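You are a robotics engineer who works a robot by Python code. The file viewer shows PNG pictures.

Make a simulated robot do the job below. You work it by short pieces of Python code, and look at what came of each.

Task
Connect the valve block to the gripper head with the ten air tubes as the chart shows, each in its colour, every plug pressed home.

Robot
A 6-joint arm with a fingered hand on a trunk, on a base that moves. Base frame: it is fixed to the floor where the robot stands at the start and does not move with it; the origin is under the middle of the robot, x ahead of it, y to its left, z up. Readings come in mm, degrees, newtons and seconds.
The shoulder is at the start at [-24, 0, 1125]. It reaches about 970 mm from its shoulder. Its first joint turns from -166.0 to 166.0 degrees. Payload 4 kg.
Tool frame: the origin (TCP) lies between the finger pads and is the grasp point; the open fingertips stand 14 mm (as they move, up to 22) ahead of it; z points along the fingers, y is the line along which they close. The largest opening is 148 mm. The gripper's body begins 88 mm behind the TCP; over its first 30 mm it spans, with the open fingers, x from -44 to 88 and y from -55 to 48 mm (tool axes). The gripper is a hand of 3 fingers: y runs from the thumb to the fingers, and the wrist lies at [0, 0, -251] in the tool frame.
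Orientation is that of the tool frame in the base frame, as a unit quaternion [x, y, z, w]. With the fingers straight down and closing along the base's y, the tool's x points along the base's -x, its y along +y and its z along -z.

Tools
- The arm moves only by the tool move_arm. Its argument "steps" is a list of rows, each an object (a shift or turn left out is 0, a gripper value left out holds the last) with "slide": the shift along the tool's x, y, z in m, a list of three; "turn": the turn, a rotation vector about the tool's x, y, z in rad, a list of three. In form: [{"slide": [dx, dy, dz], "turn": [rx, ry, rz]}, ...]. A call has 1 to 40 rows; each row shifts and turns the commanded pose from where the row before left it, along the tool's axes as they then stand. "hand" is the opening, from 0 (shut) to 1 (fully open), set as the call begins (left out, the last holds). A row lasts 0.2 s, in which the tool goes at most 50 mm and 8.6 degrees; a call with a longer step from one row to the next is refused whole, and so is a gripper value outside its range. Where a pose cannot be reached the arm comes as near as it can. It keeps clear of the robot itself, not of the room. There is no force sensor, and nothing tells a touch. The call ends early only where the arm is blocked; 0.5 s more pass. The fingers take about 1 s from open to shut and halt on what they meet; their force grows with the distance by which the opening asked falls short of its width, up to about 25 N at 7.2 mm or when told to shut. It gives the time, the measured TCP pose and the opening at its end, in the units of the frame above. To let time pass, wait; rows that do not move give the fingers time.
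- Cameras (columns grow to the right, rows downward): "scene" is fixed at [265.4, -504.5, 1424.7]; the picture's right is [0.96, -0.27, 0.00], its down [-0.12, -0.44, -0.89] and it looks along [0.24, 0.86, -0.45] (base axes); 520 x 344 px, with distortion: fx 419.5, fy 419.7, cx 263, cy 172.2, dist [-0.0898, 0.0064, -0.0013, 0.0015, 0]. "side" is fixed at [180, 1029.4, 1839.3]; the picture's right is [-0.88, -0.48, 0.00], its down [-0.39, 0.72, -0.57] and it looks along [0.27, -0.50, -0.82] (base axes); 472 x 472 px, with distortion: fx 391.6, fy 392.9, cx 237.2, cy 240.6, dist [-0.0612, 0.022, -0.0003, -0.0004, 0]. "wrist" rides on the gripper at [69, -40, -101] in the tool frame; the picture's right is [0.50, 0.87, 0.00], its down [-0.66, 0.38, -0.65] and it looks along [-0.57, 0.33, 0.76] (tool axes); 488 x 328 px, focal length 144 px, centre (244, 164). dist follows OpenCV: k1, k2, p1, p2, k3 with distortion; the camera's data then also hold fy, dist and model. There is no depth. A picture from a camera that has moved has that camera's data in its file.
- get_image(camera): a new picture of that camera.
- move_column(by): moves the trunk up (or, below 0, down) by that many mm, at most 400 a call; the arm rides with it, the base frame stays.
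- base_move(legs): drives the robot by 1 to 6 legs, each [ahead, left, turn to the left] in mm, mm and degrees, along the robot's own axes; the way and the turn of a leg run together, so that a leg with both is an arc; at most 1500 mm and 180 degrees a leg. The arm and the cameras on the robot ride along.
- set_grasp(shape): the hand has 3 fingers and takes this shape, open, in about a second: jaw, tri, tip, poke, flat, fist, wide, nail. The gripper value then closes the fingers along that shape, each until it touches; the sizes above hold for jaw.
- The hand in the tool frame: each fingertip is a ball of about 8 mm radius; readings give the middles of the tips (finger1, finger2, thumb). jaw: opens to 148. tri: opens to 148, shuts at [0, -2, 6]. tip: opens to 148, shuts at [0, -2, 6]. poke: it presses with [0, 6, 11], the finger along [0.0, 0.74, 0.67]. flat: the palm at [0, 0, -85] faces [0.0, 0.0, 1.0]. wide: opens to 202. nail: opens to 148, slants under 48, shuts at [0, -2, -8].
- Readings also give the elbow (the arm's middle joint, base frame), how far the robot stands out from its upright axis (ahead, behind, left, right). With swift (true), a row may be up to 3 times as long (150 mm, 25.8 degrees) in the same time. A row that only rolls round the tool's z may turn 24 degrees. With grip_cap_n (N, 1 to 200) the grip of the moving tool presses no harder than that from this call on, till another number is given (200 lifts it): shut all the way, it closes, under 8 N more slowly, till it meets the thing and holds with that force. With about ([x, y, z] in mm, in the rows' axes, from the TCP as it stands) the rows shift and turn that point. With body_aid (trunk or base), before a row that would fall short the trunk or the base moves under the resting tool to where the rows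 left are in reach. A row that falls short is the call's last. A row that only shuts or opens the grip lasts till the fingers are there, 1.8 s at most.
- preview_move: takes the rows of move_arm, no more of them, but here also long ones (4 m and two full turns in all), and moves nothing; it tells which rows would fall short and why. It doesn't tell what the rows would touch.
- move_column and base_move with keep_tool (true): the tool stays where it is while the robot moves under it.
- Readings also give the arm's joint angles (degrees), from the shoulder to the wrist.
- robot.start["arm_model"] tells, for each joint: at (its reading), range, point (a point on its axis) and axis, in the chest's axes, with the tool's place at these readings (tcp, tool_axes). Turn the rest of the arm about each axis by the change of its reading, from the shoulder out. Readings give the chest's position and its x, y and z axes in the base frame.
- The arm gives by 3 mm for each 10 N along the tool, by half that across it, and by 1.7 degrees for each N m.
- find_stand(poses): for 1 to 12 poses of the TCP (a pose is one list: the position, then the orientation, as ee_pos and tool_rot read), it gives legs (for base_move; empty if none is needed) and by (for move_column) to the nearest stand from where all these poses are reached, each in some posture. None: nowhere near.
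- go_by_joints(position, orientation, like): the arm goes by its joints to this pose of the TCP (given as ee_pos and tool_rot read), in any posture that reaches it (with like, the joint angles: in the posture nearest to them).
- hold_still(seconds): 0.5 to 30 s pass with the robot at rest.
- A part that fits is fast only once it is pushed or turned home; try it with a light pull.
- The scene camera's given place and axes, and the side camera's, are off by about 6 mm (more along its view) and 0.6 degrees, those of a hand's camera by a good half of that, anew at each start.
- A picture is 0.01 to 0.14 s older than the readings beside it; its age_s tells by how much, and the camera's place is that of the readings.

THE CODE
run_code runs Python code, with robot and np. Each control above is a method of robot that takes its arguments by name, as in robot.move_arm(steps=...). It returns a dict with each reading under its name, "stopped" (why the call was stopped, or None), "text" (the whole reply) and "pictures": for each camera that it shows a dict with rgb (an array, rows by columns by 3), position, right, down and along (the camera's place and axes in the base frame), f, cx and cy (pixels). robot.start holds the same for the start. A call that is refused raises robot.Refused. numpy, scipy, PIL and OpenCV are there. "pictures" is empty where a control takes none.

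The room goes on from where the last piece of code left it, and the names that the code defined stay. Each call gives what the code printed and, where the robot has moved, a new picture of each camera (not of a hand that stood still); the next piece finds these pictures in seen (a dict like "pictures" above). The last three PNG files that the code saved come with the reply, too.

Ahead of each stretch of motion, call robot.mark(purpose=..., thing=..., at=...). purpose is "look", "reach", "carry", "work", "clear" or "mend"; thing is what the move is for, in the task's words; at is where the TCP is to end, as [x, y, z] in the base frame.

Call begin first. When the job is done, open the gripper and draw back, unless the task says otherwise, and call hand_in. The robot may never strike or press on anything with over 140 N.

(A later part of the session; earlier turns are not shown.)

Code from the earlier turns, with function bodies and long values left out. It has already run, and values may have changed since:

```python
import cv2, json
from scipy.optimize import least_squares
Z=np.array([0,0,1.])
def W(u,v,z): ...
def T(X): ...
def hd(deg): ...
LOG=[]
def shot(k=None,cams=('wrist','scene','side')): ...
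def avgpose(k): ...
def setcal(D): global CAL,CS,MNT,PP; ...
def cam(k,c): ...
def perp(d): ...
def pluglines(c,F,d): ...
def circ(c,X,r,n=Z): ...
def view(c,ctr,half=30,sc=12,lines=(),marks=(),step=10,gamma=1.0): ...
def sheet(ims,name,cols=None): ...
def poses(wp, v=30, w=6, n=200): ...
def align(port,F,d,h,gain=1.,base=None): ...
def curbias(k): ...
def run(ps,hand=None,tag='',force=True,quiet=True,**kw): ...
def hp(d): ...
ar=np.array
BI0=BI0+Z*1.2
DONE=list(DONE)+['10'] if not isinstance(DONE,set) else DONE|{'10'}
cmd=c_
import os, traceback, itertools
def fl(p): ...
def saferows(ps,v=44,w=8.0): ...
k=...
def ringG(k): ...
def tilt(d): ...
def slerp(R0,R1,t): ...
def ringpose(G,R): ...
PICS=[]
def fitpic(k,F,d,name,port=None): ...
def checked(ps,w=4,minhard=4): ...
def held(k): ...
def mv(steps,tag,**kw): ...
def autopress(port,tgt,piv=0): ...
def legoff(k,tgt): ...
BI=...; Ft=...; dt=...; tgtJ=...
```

View /workdir/runs/start0/sweepJ.png

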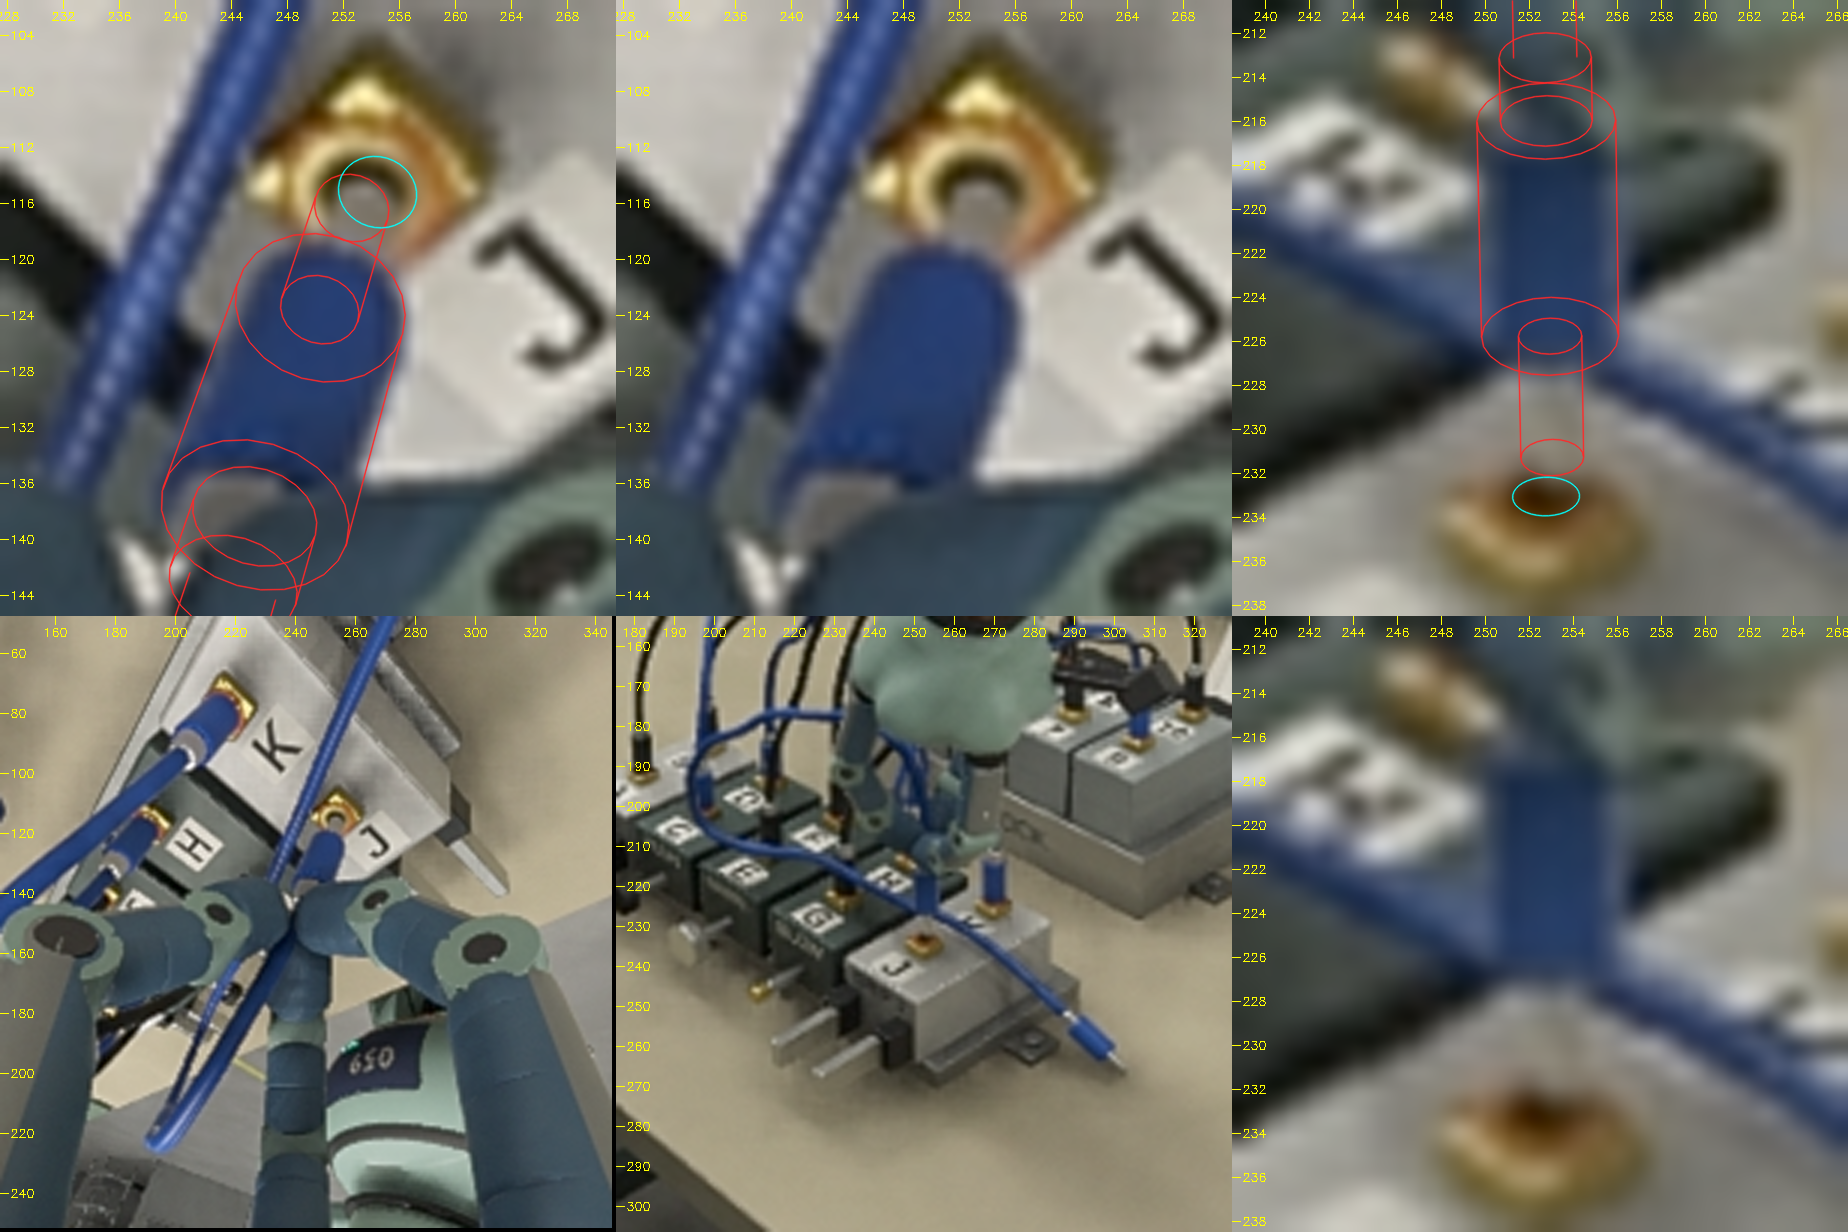

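View /workdir/runs/start0/inJ0.png

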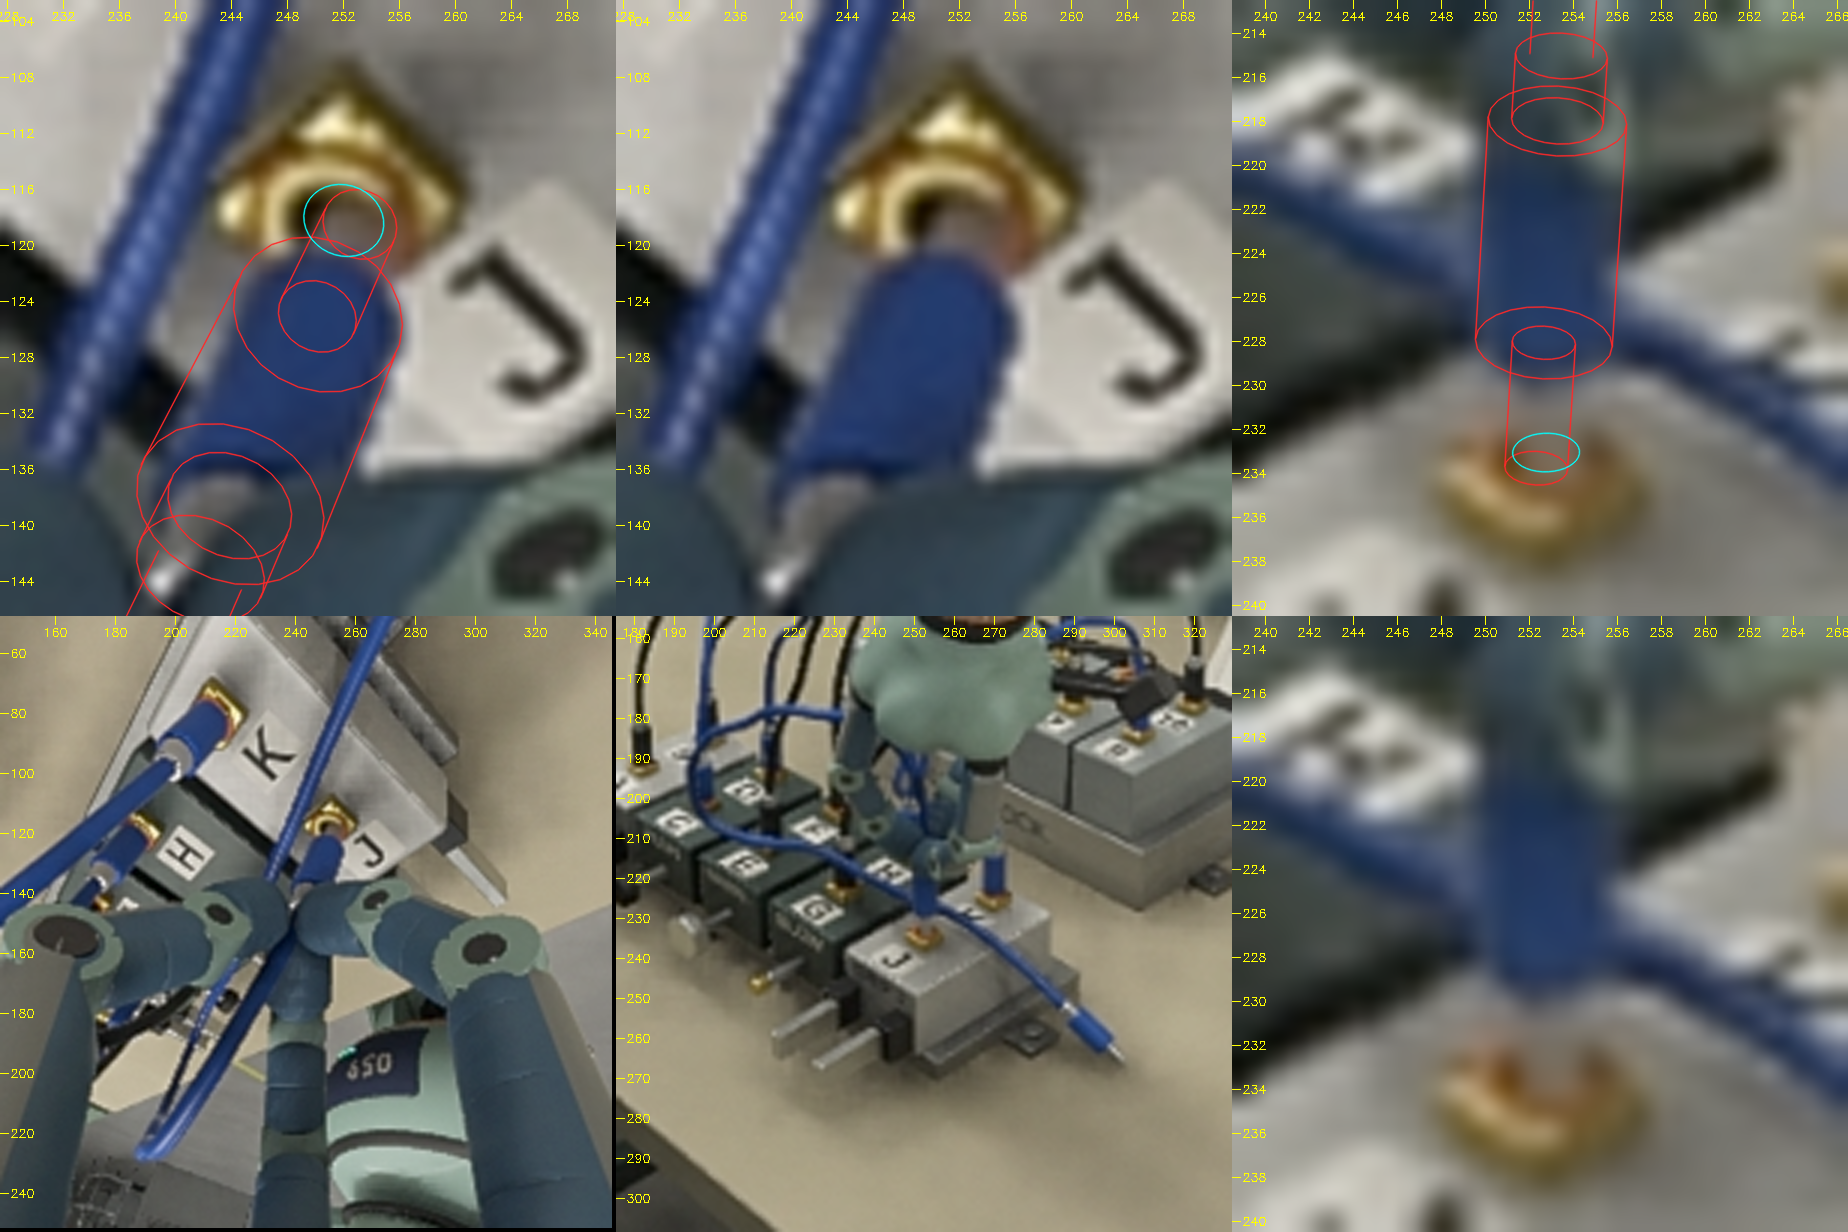

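View /workdir/runs/start0/inJ1.png

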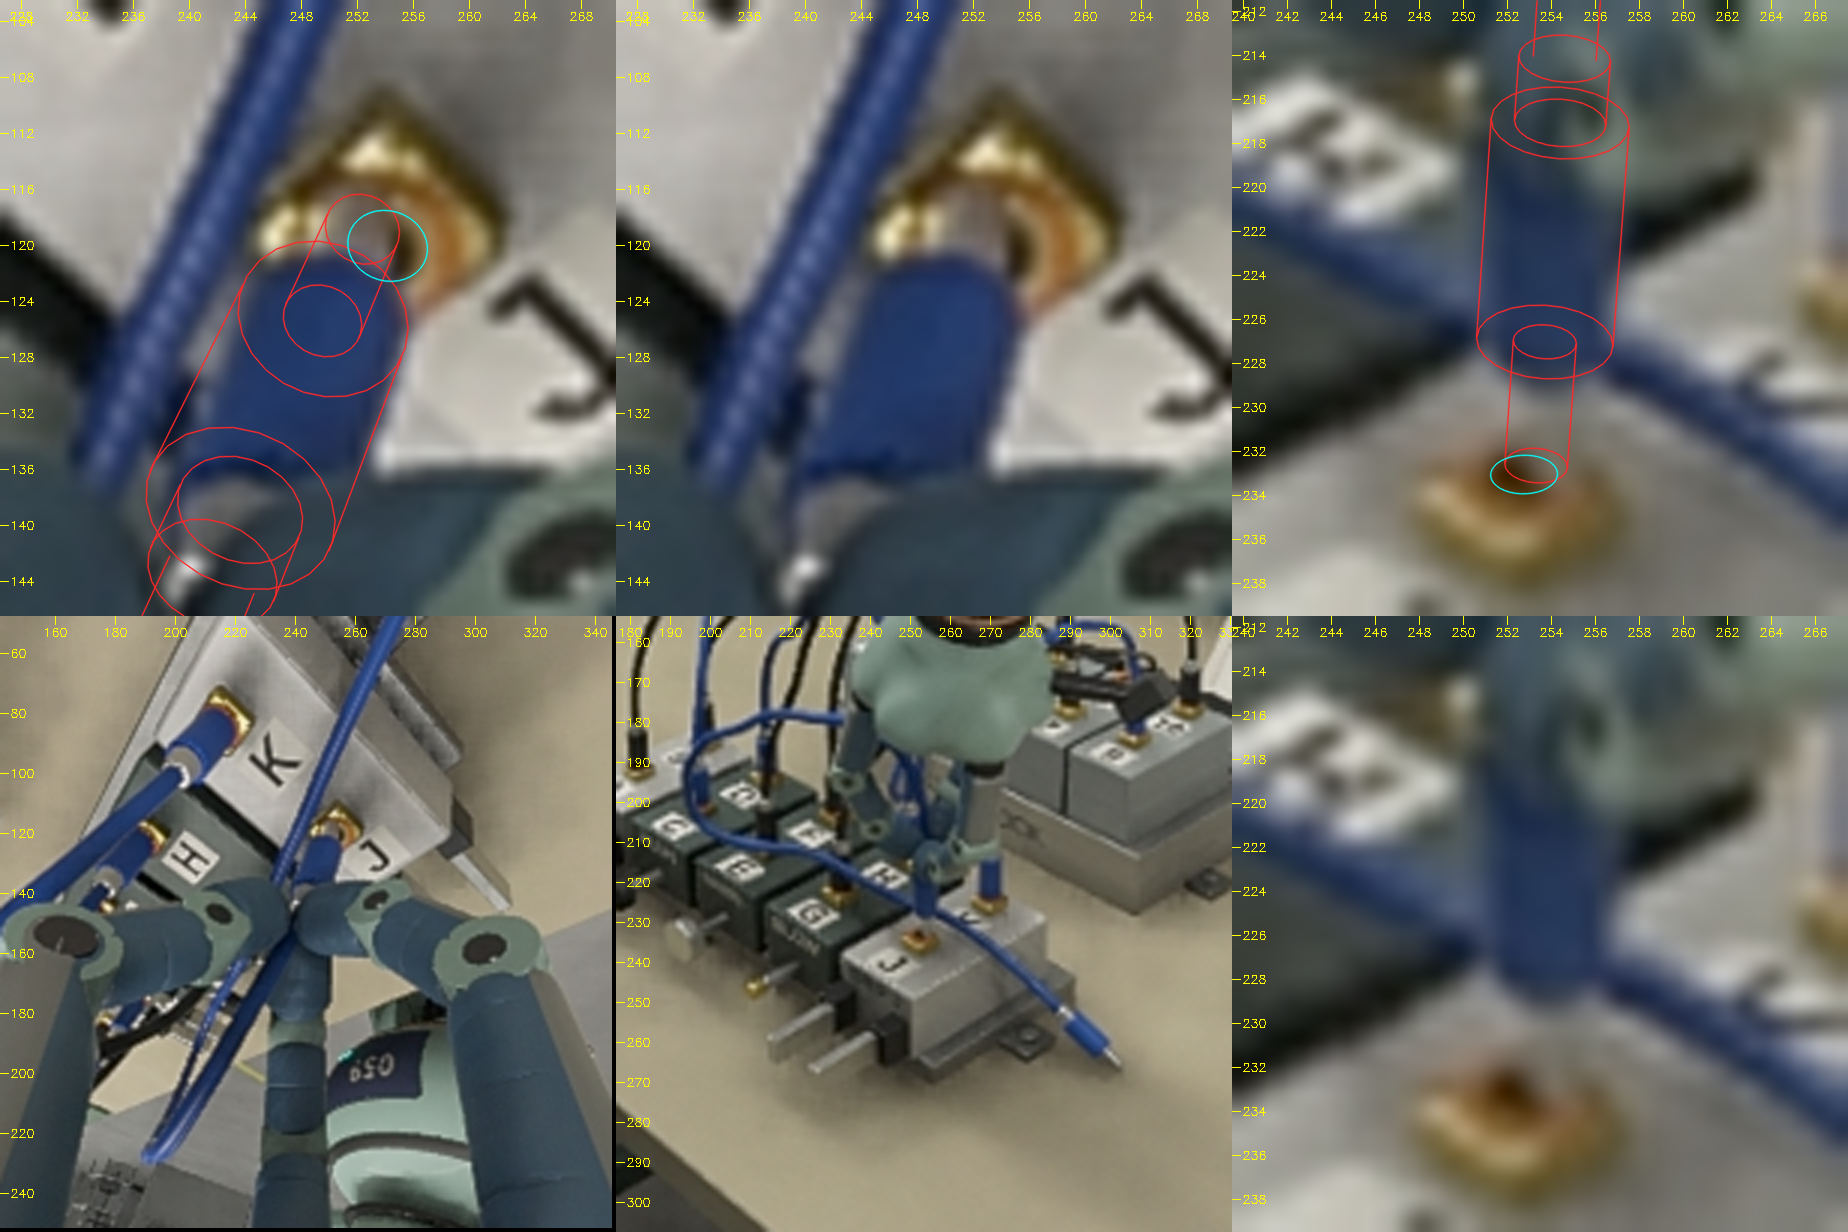

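View /workdir/runs/start0/inJ2.png

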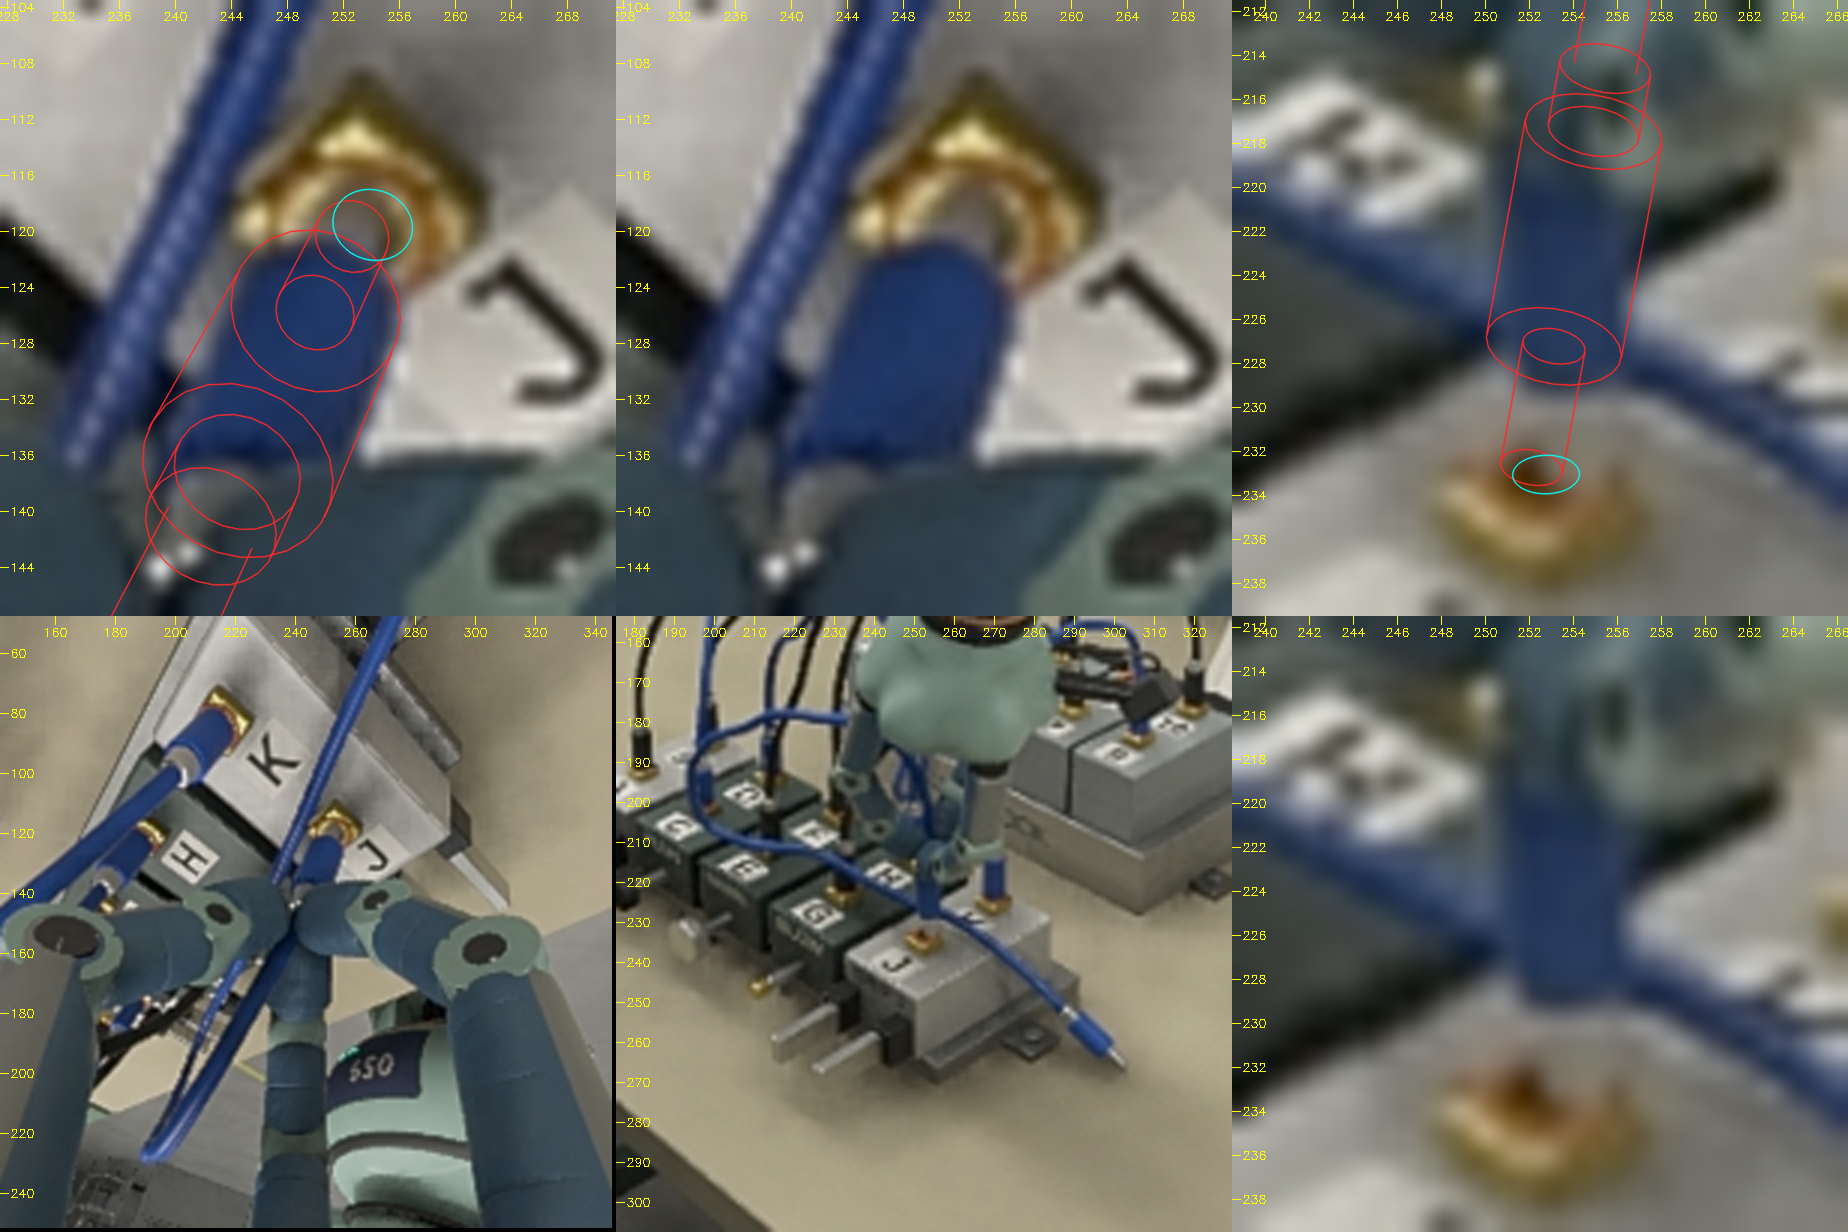

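View /workdir/runs/start0/inJ4.png

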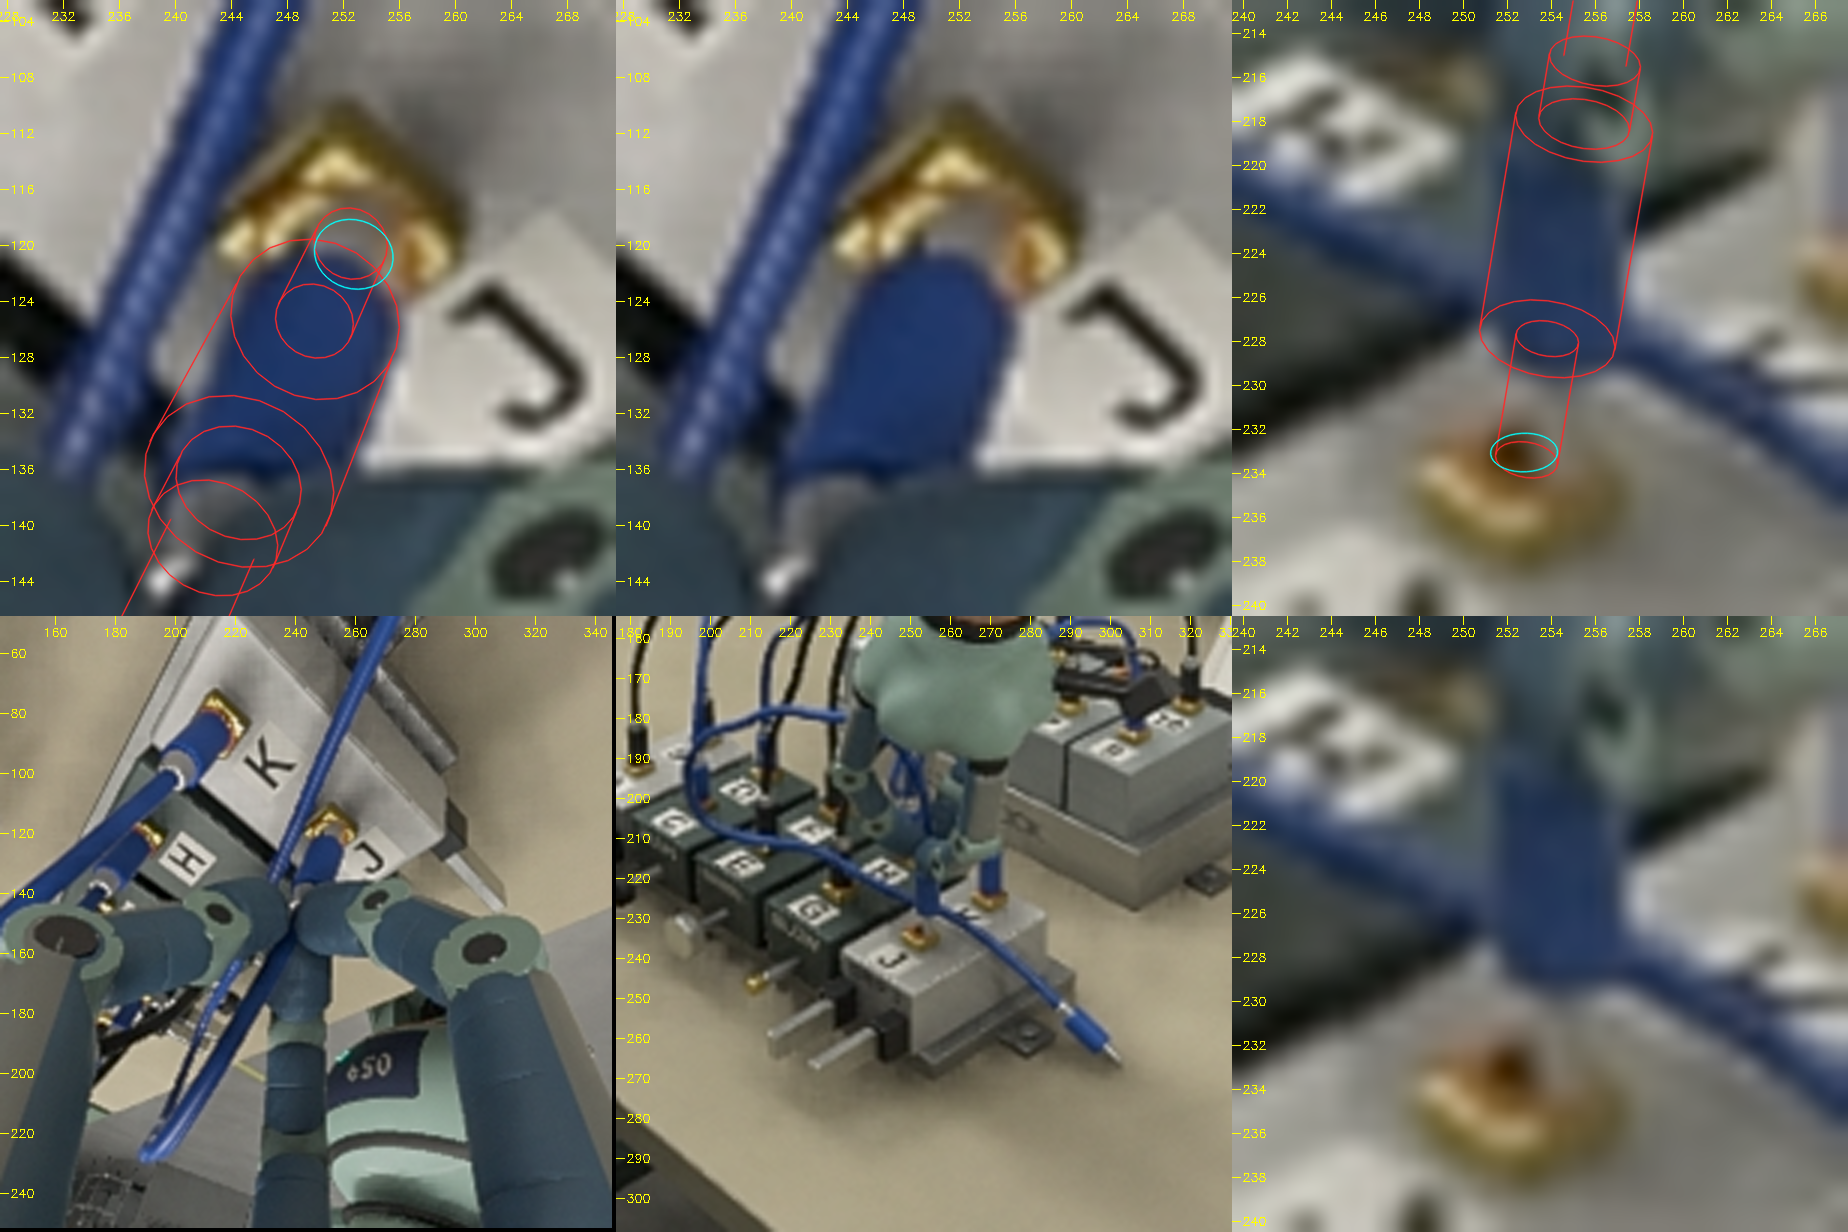

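View /workdir/runs/start0/inJ5.png

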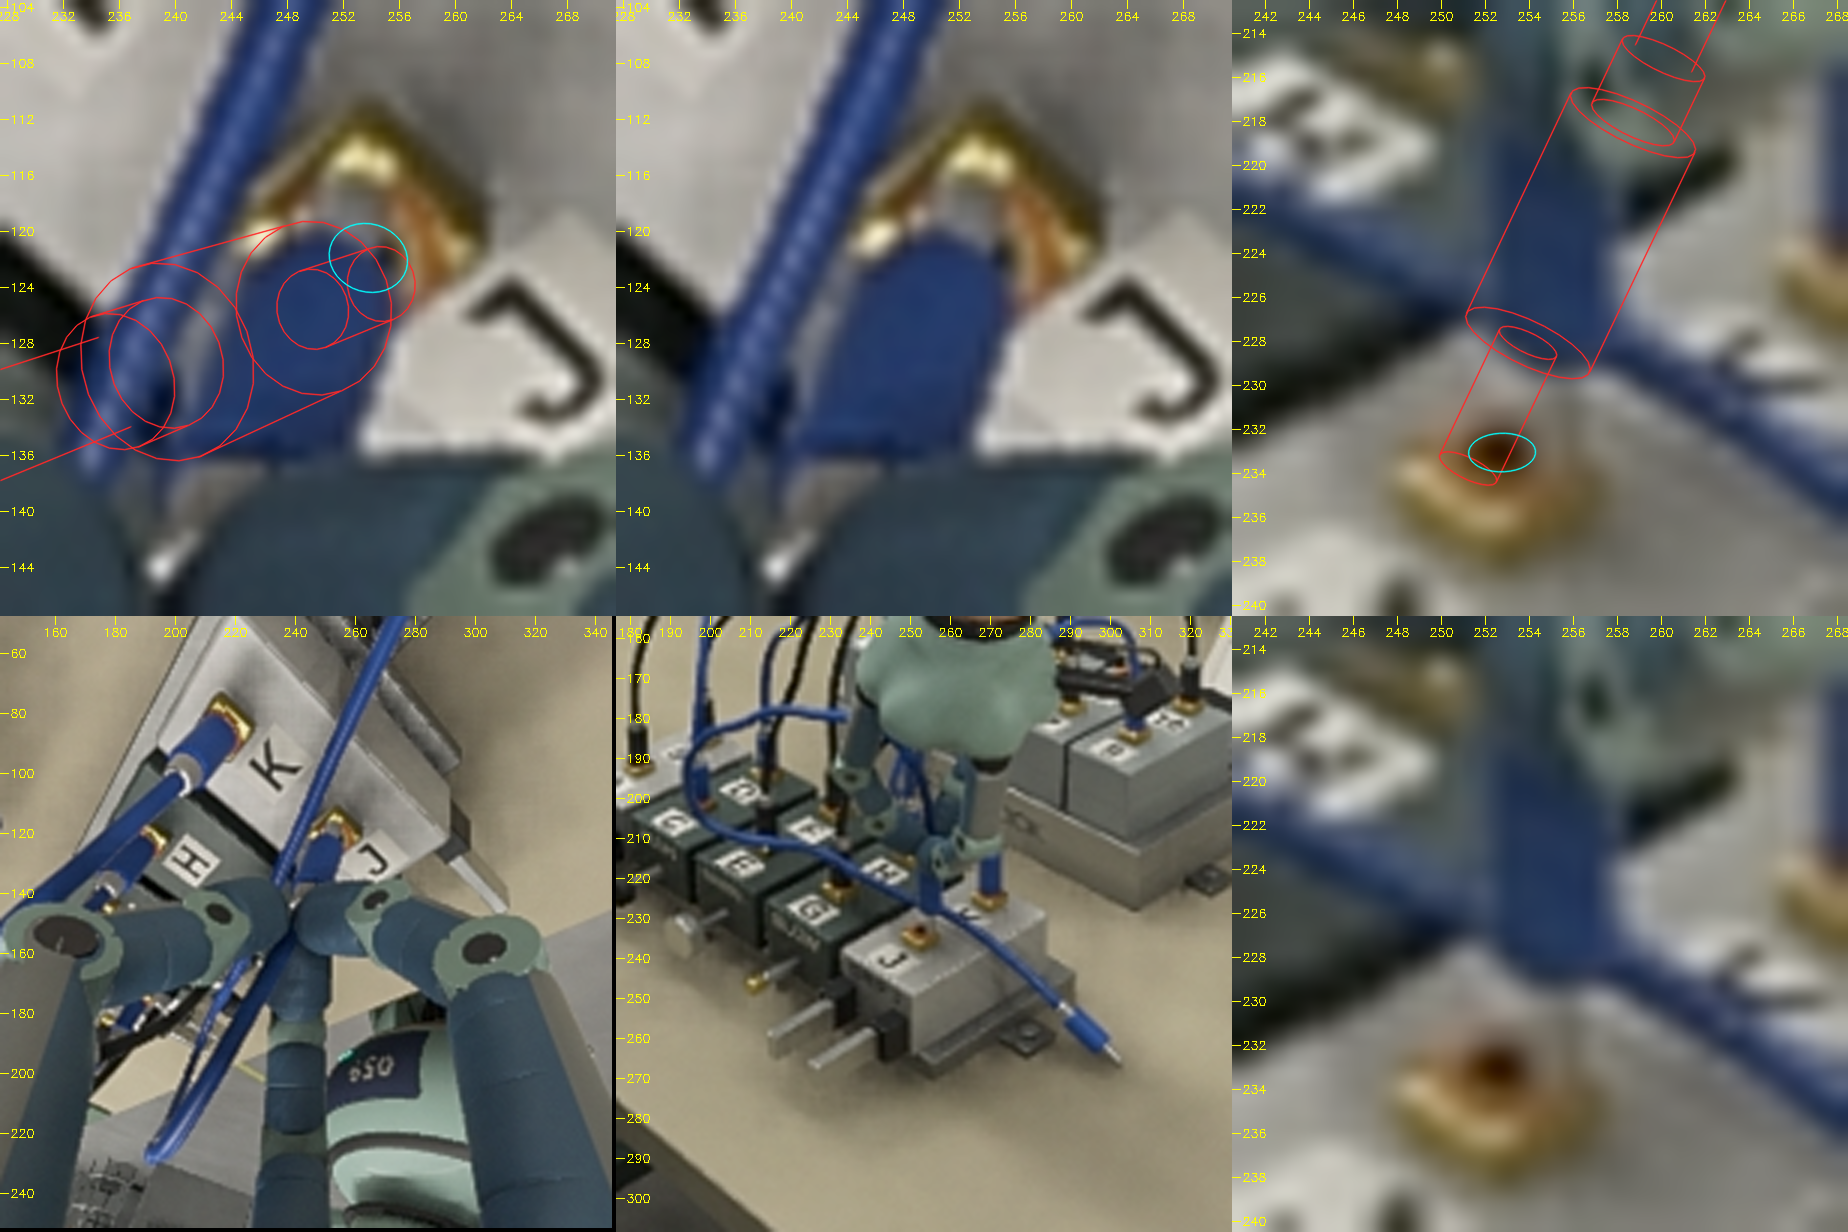

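```python
import io, contextlib
from scipy.ndimage import map_coordinates
BUF=io.StringIO()
def go(ps,hand=None,tag='',**kw):
    global k
    try:
        with contextlib.redirect_stdout(BUF): k=run(saferows(ps),hand=hand,tag=tag,**kw)
    except Exception:
        print(BUF.getvalue()[-700:]); k=shot(); raise
    return k
nrm=np.linalg.norm
def samp(I,px):
    c=[px[...,1].ravel(),px[...,0].ravel()]
    if I.ndim==2: return map_coordinates(I,c,order=1,mode='nearest').reshape(px.shape[:-1])
    return np.stack([map_coordinates(I[...,j],c,order=1,mode='nearest').reshape(px.shape[:-1]) for j in range(3)],-1)
def plugmask(cc,F,d,ctr,half=26,pad=1.3):
    H_,Wd=cc.rgb.shape[:2]; M=np.ones((H_,Wd)); xs=np.arange(max(0,int(ctr[0])-half),min(Wd,int(ctr[0])+half)); ys=np.arange(max(0,int(ctr[1])-half),min(H_,int(ctr[1])+half)); X=np.stack(np.meshgrid(xs,ys),-1).reshape(-1,2)
    bad=(hullsd(cc.proj(cylpts(F,d,-31,0,6.5)),X*1.)<pad)|(hullsd(cc.proj(cylpts(F,d,0,14,3)),X*1.)<pad); M[X[:,1],X[:,0]]=~bad
    M[cv2.dilate((blu(cc)>14).astype(np.uint8),np.ones((3,3),np.uint8))>0]=0; return M
def shifts(s,rng,st): g=np.arange(-rng,rng+1e-6,st); return s+np.stack(np.meshgrid(g,g),-1).reshape(-1,2)
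def darkhole(k,port,F,d):
    cc=cam(k,'wrist'); L=np.clip(cc.rgb.astype(float).mean(2),40,125); c0=cc.proj(PP[port]); M=plugmask(cc,F,d,c0,pad=.6); th=np.arange(24)*np.pi/12; u_=np.stack([np.cos(th),np.sin(th),0*th],1); s=np.zeros(2); po=cc.proj(PP[port]+4.4*u_); pi_=cc.proj(PP[port]+2.6*u_)
    for rng,st in ((3.6,.4),(.5,.1)):
        S=shifts(s,rng,st); w=samp(M,po[None]+S[:,None]); sc=((samp(L,po[None]+S[:,None])-samp(L,pi_[None]+S[:,None]))*w).sum(1)/(w.sum(1)+2); i=sc.argmax(); s=S[i]
    return c0+s,float(sc[i])
def mktemplate(k,port,hpx,F,d):
    cc=cam(k,'wrist'); X0=cc.onz(ar(hpx,float),PP[port][2]); g=np.arange(-14,14.1,.9); O=ar([[a,b,0] for a in g for b in g if a*a+b*b<=13.5**2]); px=cc.proj(X0+O); r=X0+O-cc.p
    O=O+r*(np.where(nrm(O,axis=1)>6.8,-4.,0)/r[:,2])[:,None]; w=samp(plugmask(cc,F,d,hpx),px)>.99
    return O[w],samp(cc.rgb.astype(float),px[w])
def findhole(k,port,F,d,tm):
    cc=cam(k,'wrist'); I=cc.rgb.astype(float); c0=cc.proj(PP[port]); M=plugmask(cc,F,d,c0); O,C=tm; px=cc.proj(PP[port]+O); s=np.zeros(2)
    for rng,st in ((4,.5),(.5,.1)):
        S=shifts(s,rng,st); Q=px[None]+S[:,None]; w=samp(M,Q); J_=samp(I,Q); gain=((J_*C).sum(2)*w).sum(1)/(((C*C).sum(1)*w).sum(1)+1e-6)
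        e=np.sqrt(((J_-gain[:,None,None]*C)**2).sum(2)+225); cost=(e*w).sum(1)/(w.sum(1)+1e-6); i=cost.argmin(); s=S[i]
    return c0+s,float(cost[i]),float(w[i].mean())
_ts=-np.arange(1,22,2.5); _th=np.radians(np.arange(15,166,15))
def sil(cc,F,d,normals=True):
    n=np.cross(d,F-cc.p); n/=nrm(n); m=np.cross(n,d); a=cc.proj(ar([F,F+d,F+m,F-8*d]))
    if (a[2]-a[0])@(a[1]-a[0])<0: m=-m
    X=np.vstack([F+np.outer(_ts,d)+6.5*n,F+np.outer(_ts,d)-6.5*n,F+6.5*(np.outer(np.cos(_th),n)+np.outer(np.sin(_th),m))]); P=cc.proj(X)
    if not normals: return P
    tg=np.vstack([np.tile(d,(2*len(_ts),1)),np.outer(-np.sin(_th),n)+np.outer(np.cos(_th),m)]); t2=cc.proj(X+.3*tg)-P; N=np.stack([t2[:,1],-t2[:,0]],1); N/=nrm(N,axis=1)[:,None]; N*=np.sign(((P-a[3])*N).sum(1))[:,None]; return P,N
def edges(k,cc,F,d,off2,rng):
    P,N=sil(cc,F,d); P=P+off2; I=cc.rgb.astype(float); cin=np.median(samp(I,cc.proj(F+np.outer(-np.arange(2,14,2.),d))+off2),0)
    s=np.arange(-rng,rng+2.01,.2); D=nrm(samp(I,P[:,None]+s[None,:,None]*N[:,None])-cin,axis=2); hm=handmask(k,cc,P,F,.8); E=np.full(len(P),np.nan)
    if cin[2]-cin[1]<14: return P+E[:,None]*N,N
    for i in range(len(P)):
        if hm[i] or D[i,0]>45: continue
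        j=np.argmax(D[i]>45)
        if D[i,j]<=45 or s[j]>rng+.3: continue
        thr=max(D[i,j:j+8].max()/2,25); j2=np.argmax(D[i]>thr)
        if j2>0: E[i]=s[j2-1]+.2*(thr-D[i,j2-1])/(D[i,j2]-D[i,j2-1])
    return P+E[:,None]*N,N
def measure(k,port,F,d,hpx,soff,neck=.8):
    cw=cam(k,'wrist'); cs=cam(k,'scene'); G=ringG(k); dl=np.zeros(3); bk0=(F-G)@d
    if hpx is not None: r=cw.ray(ar(hpx,float)); r=r/nrm(r); q=PP[port]-cw.p; dl=q-(q@r)*r
    for rng in (3,2.2,1.8):
        Ew,Nw=edges(k,cw,F,d,np.zeros(2),rng); Es,Ns=edges(k,cs,F+dl,d,soff,min(rng,1.9)); ow=np.isfinite(Ew[:,0]); os_=np.isfinite(Es[:,0]); a,b=perp(d)
        def Fd(x): dd=d+a*x[3]/20+b*x[4]/20; return F+x[:3],dd/nrm(dd)
        def raw(x): F_,d_=Fd(x); return (((sil(cw,F_,d_,False)-Ew)*Nw).sum(1)+x[5])[ow],(((sil(cs,F_+dl,d_,False)+soff-Es)*Ns).sum(1)+x[6])[os_]
        def f(x):
            F_,d_=Fd(x); rw,rs=raw(x); r=np.r_[rw/.35,rs/.3]; r=r/(1+(r/2)**2)**.35; q=G-F_
            return np.r_[r,(q-(q@d_)*d_)/neck,(-(q@d_)-bk0)/3,(x[5:]+.2)/.3,x[:5]*.03]
        s_=least_squares(f,np.zeros(7),max_nfev=25); rw,rs=raw(s_.x); F,d=Fd(s_.x)
    md=lambda r: round(float(np.median(np.abs(r))),2) if len(r) else 9
    return F,d,dl,(int(ow.sum()),int(os_.sum()),md(rw),md(rs))
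SOFF={'J':ar([-.25,0.])}; OV=[]
def look(port,tm,cal,kk=None,guess=None,hpx=None):
    global Ft,dt
    j=k if kk is None else kk; Fh,dh=guess or held(j); hq=None
    if hpx is None and tm is not None:
        hpx,cost,fr=findhole(j,port,Fh,dh,tm); hq=(round(cost),round(fr,2))
        if fr<.15 or cost>75: hpx=None
    F,d,dl,q=measure(j,port,Fh,dh,hpx,SOFF[port]); cw=cam(j,'wrist'); cs=cam(j,'scene'); tip=F+14*d; px=cw.proj(tip); hole=PP[port]-dl; z=tip[2]-hole[2]-cal[0]
    e=cw.onz(px+cal[1],hole[2]+z)-hole; m0=cw.onz(px+cal[1],hole[2])-hole; ok=q[0]>=9 and q[2]<.6
    if kk is None and ok: p,R=avgpose(j); Ft=R.T@(F-p); dt=R.T@d
    try:
        im=np.vstack([view(cw,cw.proj(F+6*d),14,13,pluglines(cw,F,d)+[(circ(cw,hole,3.5),(0,255,255))],gamma=.8,step=4),view(cw,cw.proj(F+6*d),14,13,gamma=.8,step=4),view(cs,cs.proj(F),13,14,[l+SOFF[port] for l in pluglines(cs,F+dl,d)],gamma=.7,step=4)]); cv2.putText(im,'%d %s'%(j,tagof(j)),(40,40),0,.7,(255,255,255),2); OV.append(im)
    except Exception: pass
    return dict(e=e,m0=m0,F=F,d=d,px=px,fpx=cw.proj(F),q=q,hq=hq,ok=ok,hpx=hpx,back=float((F-ringG(j))@d))
def say(t,o): print(t,'tip',T(o['e']).round(1),'m0',T(o['m0'])[:2].round(1),'tilt %.0f bk %.1f'%(tilt(o['d']),o['back']),o['q'],o['hq'])
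def nudge(lat,dz,tag,step=1.6):
    n=max(1,int(np.ceil(abs(dz)/step))); rows=([lat*.6,lat] if nrm(lat)>1.5 else [lat]) if nrm(lat)>.15 else []
    if dz>0: mv([Z*dz*t for t in np.arange(1,n+1)/n]+[Z*dz+r for r in rows],tag)
    else: mv(rows+[lat+Z*dz*t for t in np.arange(1,n+1)/n],tag)
def servo(port,tm,cal,o=None,maxit=22):
    global BI0
    state='air'; nfix=0; aim=np.zeros(3); rg=np.random.default_rng(3); bad=0; robot.mark(purpose='work',thing='plug into port '+port,at=fl(cmd[0]-Z*12))
    for it in range(maxit):
        o=o or look(port,tm,cal); h=o['e'][2]; m=o['e']*[1,1,0]; m0=o['m0']
        if state=='air': ref=o['fpx']; ax=(o['fpx']-o['px'])/nrm(o['fpx']-o['px'])
        pb=float((o['fpx']-ref)@ax); say('%d %s pb %.2f'%(k,state,pb),o)
        if not o['ok'] or nrm(m)>9 or h>20:
            if state!='air': nudge(0*Z,4-hv,'up'+port)
            return False
        if state=='air':
            BI0=curbias(k); mm=m-aim
            if h>5.5: nudge(-mm,3.2-h,'near'+port,2.6)
            elif nrm(mm)>.6 and nfix<3: nudge(-mm*.9,max(1.7,h-1.1)-h,'near'+port); nfix+=1
            else: nudge(-mm*.7,-1.5-h,'touch'+port); state='touch'; hv=-1.5; slides=0; tried=False
        elif h<-2.7 and hv<-3.4 and nrm(m)<2.5: return True
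        elif (pb<.25 and hv>-6.5 and (h<-.6 or nrm(m0)<1.2)) or (h<-1.4 and nrm(m)<1.3 and hv>-6.5) or (nrm(m0)<.6 and not tried): tried=tried or pb>=.25; nudge(0*Z,-2.7,'in'+port); hv-=2.7
        elif slides<3 and nrm(m0)<3.2:
            dz=float(np.clip((pb-.45)/.28,-.8,max(0,-1.-hv))); hv+=dz; s=-m0*(1+.5/max(nrm(m0),.4)); mv([Z*dz,Z*dz+s*.5,Z*dz+s],'feel'+port); slides+=1
        else:
            nudge(0*Z,3.3-hv,'up'+port,2.6); state='air'; nfix=0; aim=np.r_[rg.normal(0,.3,2),0]
        o=None
    if state!='air': nudge(0*Z,3.3-hv,'up'+port,2.6)
    return False
def seatfit(port):
    try: F_,d_,dl,q=measure(k,port,PP[port]+Z*1.5,-Z,None,SOFF[port],neck=2.); print('  seat fit',q,hp(d_)); return float(F_[2]-PP[port][2])-.6
    except Exception: return 0.
def coarseheld(k,d0,span):
    G=ringG(k); a,b=perp(d0); g=np.tan(np.radians(np.arange(-span,span+.1,2))); ds=ar([d0+a*x+b*y for x in g for y in g]); ds/=nrm(ds,axis=1)[:,None]; bs=np.arange(36,51,1.5)
    return coarse(k,np.vstack([G+ds*b_ for b_ in bs]),np.vstack([ds]*len(bs)),('wrist','scene'))[:2]
def upright(port,e,d,h,gain):
    global BI
    p,R=align(port,PP[port]+e-14*d,d,h,gain); p0,R0=cmd; n=max(2,int(np.ceil(max(nrm(p-p0)/7,tilt(d)*gain/3.5)))); tt=R0.T@(PP[port]+e-BI-p0); G0=p0+R0@tt; G1=p+R@tt
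    go([(G0+(G1-G0)*t-slerp(R0,R,t)@tt,slerp(R0,R,t)) for t in np.arange(1,n+1)/n],tag='align'+port); BI=curbias(k); return R@R0.T@d
try:
    F0t=ar([11.09,5.45,47.02]); d0t=ar([.24,.1,.965]); d0t/=nrm(d0t)
    def gs(j,b=0): p,R=avgpose(j); return p+R@(F0t-b*d0t),R@d0t
    print('dark hole test',darkhole(606,'J',*gs(606)),'want 254.35 109.7'); tm0=mktemplate(608,'J',(253.27,115.45),*gs(608)); zs=[]; pbs=[]
    for j,b,tp,hl in [(608,0,(253.,116.3),(253.27,115.45)),(609,3.3,(252.7,118.3),(251.,118.1)),(611,3.5,(252.9,118.3),(253.7,120.1)),(613,3.5,(252.5,118.6),(252.2,119.6)),(617,3.5,(253.2,118.5),(250.7,120.7))]:
        o=look('J',tm0,(0,np.zeros(2)),kk=j,guess=gs(j,b)); say('old %d'%j,o); print('   tip px err',(o['px']-tp).round(2),'hole err',None if o['hpx'] is None else (o['hpx']-hl).round(2))
        if o['ok']: pbs.append(ar(tp)-o['px']); zs+=[o['e'][2]] if b else []
    good=len(zs)>=3 and np.std(zs)<1. and np.std(pbs,0).max()<.7 and abs(np.median(zs))<3
    CALJ=(float(np.median(zs)),np.clip(np.median(pbs,0),-.8,.8)*.8) if good else (0,np.zeros(2)); print('cal',good,CALJ)
    BI=curbias(k); e=W(9.5,-8,5.3); dg=PP['J']+e-ringG(k); dg/=nrm(dg); o=look('J',tm0,CALJ,guess=(PP['J']+e-14*dg,dg)); say('now',o)
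    if o['ok'] and nrm(o['e']-e)<4.5: e,dg=o['e'],o['d']
    robot.mark(purpose='mend',thing='set the plug upright over port J',at=fl(cmd[0]-e+Z*12)); dp=upright('J',e,dg,12,.9); g_=coarseheld(k,dp,8); hpx,sc=darkhole(k,'J',*g_); o=look('J',None,CALJ,guess=g_,hpx=hpx if sc>30 else None); say('upright',o)
    h2=findhole(k,'J',o['F'],o['d'],tm0); lo=legoff(k,tgtJ); print('hole',hpx.round(2),round(sc),'by old template',h2,'leg %.1f'%lo); fitpic(k,o['F'],o['d'],'upJ.png','J')
    tmJ=mktemplate(k,'J',hpx,o['F'],o['d']) if sc>30 and nrm(hpx-h2[0])<1.6 else tm0
    if good and o['ok'] and tilt(o['d'])<12 and lo>=9.8:
        if tilt(o['d'])>4.5: upright('J',o['e'],o['d'],6,.7); o=None
        if servo('J',tmJ,CALJ,o) and autopress('J',tgtJ):
            DONE.append('J') if isinstance(DONE,list) else DONE.add('J')
            robot.mark(purpose='clear',thing='plug in port J',at=fl(W(480,-140,985))); mv([-Z*2,-Z*3,-Z*3,-Z*3],'openJ',hand=25/148); BI=curbias(k); G0=ringG(k); R0=cmd[1]; R1=LOG[605]['cmd'][1]
            ps=checked(poses([ringpose(G0+hd(265)*22+Z*7,R0),ringpose(G0+hd(266)*55+Z*20,slerp(R0,R1,.12)),ringpose(W(478,-140,980),slerp(R0,R1,.85))],v=17,w=5.5),w=25,minhard=0); go(ps,tag='offJ'); BI=curbias(k); print('J done')
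except Exception: traceback.print_exc()
try:
    open('moves.txt','w').write(BUF.getvalue())
    for n in range(0,len(OV),5): sheet(OV[n:n+5],'ov%d.png'%(n//5),5)
    cw=cam(k,'wrist'); cs=cam(k,'scene'); cd=cam(k,'side'); print(PICS[13:],k,'ov',len(OV))
    sheet([view(cw,(244,164),160,3,gamma=.8,step=20),view(cs,(250,215),80,6,gamma=.8,step=10)],'a.png',2)
    sheet([view(cs,(290,258),30,16,gamma=.8,step=5),view(cw,cw.proj(W(520,-110,875)),48,10,gamma=.8,step=10)],'b.png',2)
    sheet([view(cd,cd.proj(W(560,0,980)),80,6,gamma=.8,step=10),view(cs,(275,150),80,6,gamma=.8,step=10)],'c.png',2)
except Exception: traceback.print_exc()
```

```text
dark hole test (array([254.25, 109.79]), 62.779130344609214) want 254.35 109.7
old 608 tip [-0.2 -1.5  4.6] m0 [-1.7  1.1] tilt 2 bk 43.5 (26, 18, 0.15, 0.23) (15, 1.0)
   tip px err [0.57 0.7 ] hole err [-0.05 -0.02]
old 609 tip [-1.3 -2.7  0.4] m0 [-1.4 -2.5] tilt 3 bk 41.5 (26, 22, 0.09, 0.14) (25, 0.89)
   tip px err [ 0.84 -0.19] hole err [0.11 0.45]
old 611 tip [ 2.6 -2.1  0.1] m0 [ 2.6 -2. ] tilt 1 bk 41.7 (24, 21, 0.12, 0.32) (22, 0.86)
   tip px err [-0.37 -0.37] hole err [-0.76  0.47]
old 613 tip [ 1.4 -2.3 -0. ] m0 [ 1.4 -2.3] tilt 2 bk 41.8 (25, 21, 0.09, 0.3) (22, 0.85)
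   tip px err [ 0.51 -0.16] hole err [0.27 0.87]
old 617 tip [ 1.7 -4.6  0.3] m0 [ 1.6 -4.5] tilt 2 bk 42.0 (26, 20, 0.14, 0.17) (25, 0.77)
   tip px err [-0.25 -0.68] hole err [0.52 0.36]
cal True (0.1925914500172894, array([-0.41,  0.15]))
now tip [ 8.4 -6.8  3.3] m0 [ 7.5 -4.9] tilt 4 bk 45.5 (25, 17, 0.32, 0.44) (22, 0.66)
upright tip [ 0.7  0.9 13.3] m0 [-3.5  9.5] tilt 1 bk 45.3 (24, 17, 0.16, 0.25) None
hole [254.7  104.97] 67 by old template (array([254.5 , 104.87]), 28.557043147070626, 0.9987880608863094) leg 12.9
622 air pb 0.00 tip [ 0.7  0.9 13.3] m0 [-3.5  9.5] tilt 1 bk 45.3 (24, 17, 0.16, 0.25) None
623 air pb 0.00 tip [ 0.4 -1.6  3.5] m0 [-0.7  0.6] tilt 1 bk 44.3 (28, 20, 0.16, 0.15) (29, 0.76)
624 air pb 0.00 tip [ 0.4 -0.4  3.1] m0 [-0.6  1.7] tilt 2 bk 43.9 (28, 18, 0.16, 0.19) (30, 0.78)
625 touch pb 0.33 tip [ 0.3  1.  -2. ] m0 [ 0.9 -0.3] tilt 3 bk 44.4 (27, 21, 0.13, 0.2) (27, 0.67)
626 touch pb 1.10 tip [-0.1  1.6 -3.6] m0 [ 1.  -0.8] tilt 2 bk 43.9 (27, 21, 0.09, 0.21) (25, 0.64)
push tips [ 0.   0.2 48.7] r 8.2 give 1.9
press tips [-0.4 -0.2 42. ] r 8.7 give 3.7
press tips [ 0.5 -1.1 39.6] r 8.7 give 7.2
press tips [ 0.7 -2.  37.6] r 9.0 give 8.9
press tips [ 0.2 -0.4 36.6] r 9.3 give 9.8
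press tips [ 1.1 -0.4 35.5] r 9.3 give 10.7
  seat fit (23, 21, 0.24, 0.28) (170, -87)
seat -0.4
pull tips [ 0.9  1.5 41. ] r 10.5 give 1.0
pull tips [ 1.4  1.5 42.1] r 10.2 give -1.9
  seat fit (24, 22, 0.15, 0.28) (205, -88)
seat after pull -0.0
rows 10 hard 25 dq 7 marg 30 j5 34 tubes [4, 31, 62, 78, 84] [ 55.  18. 117.  42.  34.  77.] every row is in reach
fingertips at the last pose, as now be
J done
['upJ.png', 'pressJ.png', 'pullJ.png'] 636 ov 11
at 1323 s; pictures: scene, wrist, side, a.png, b.png, c.png
```

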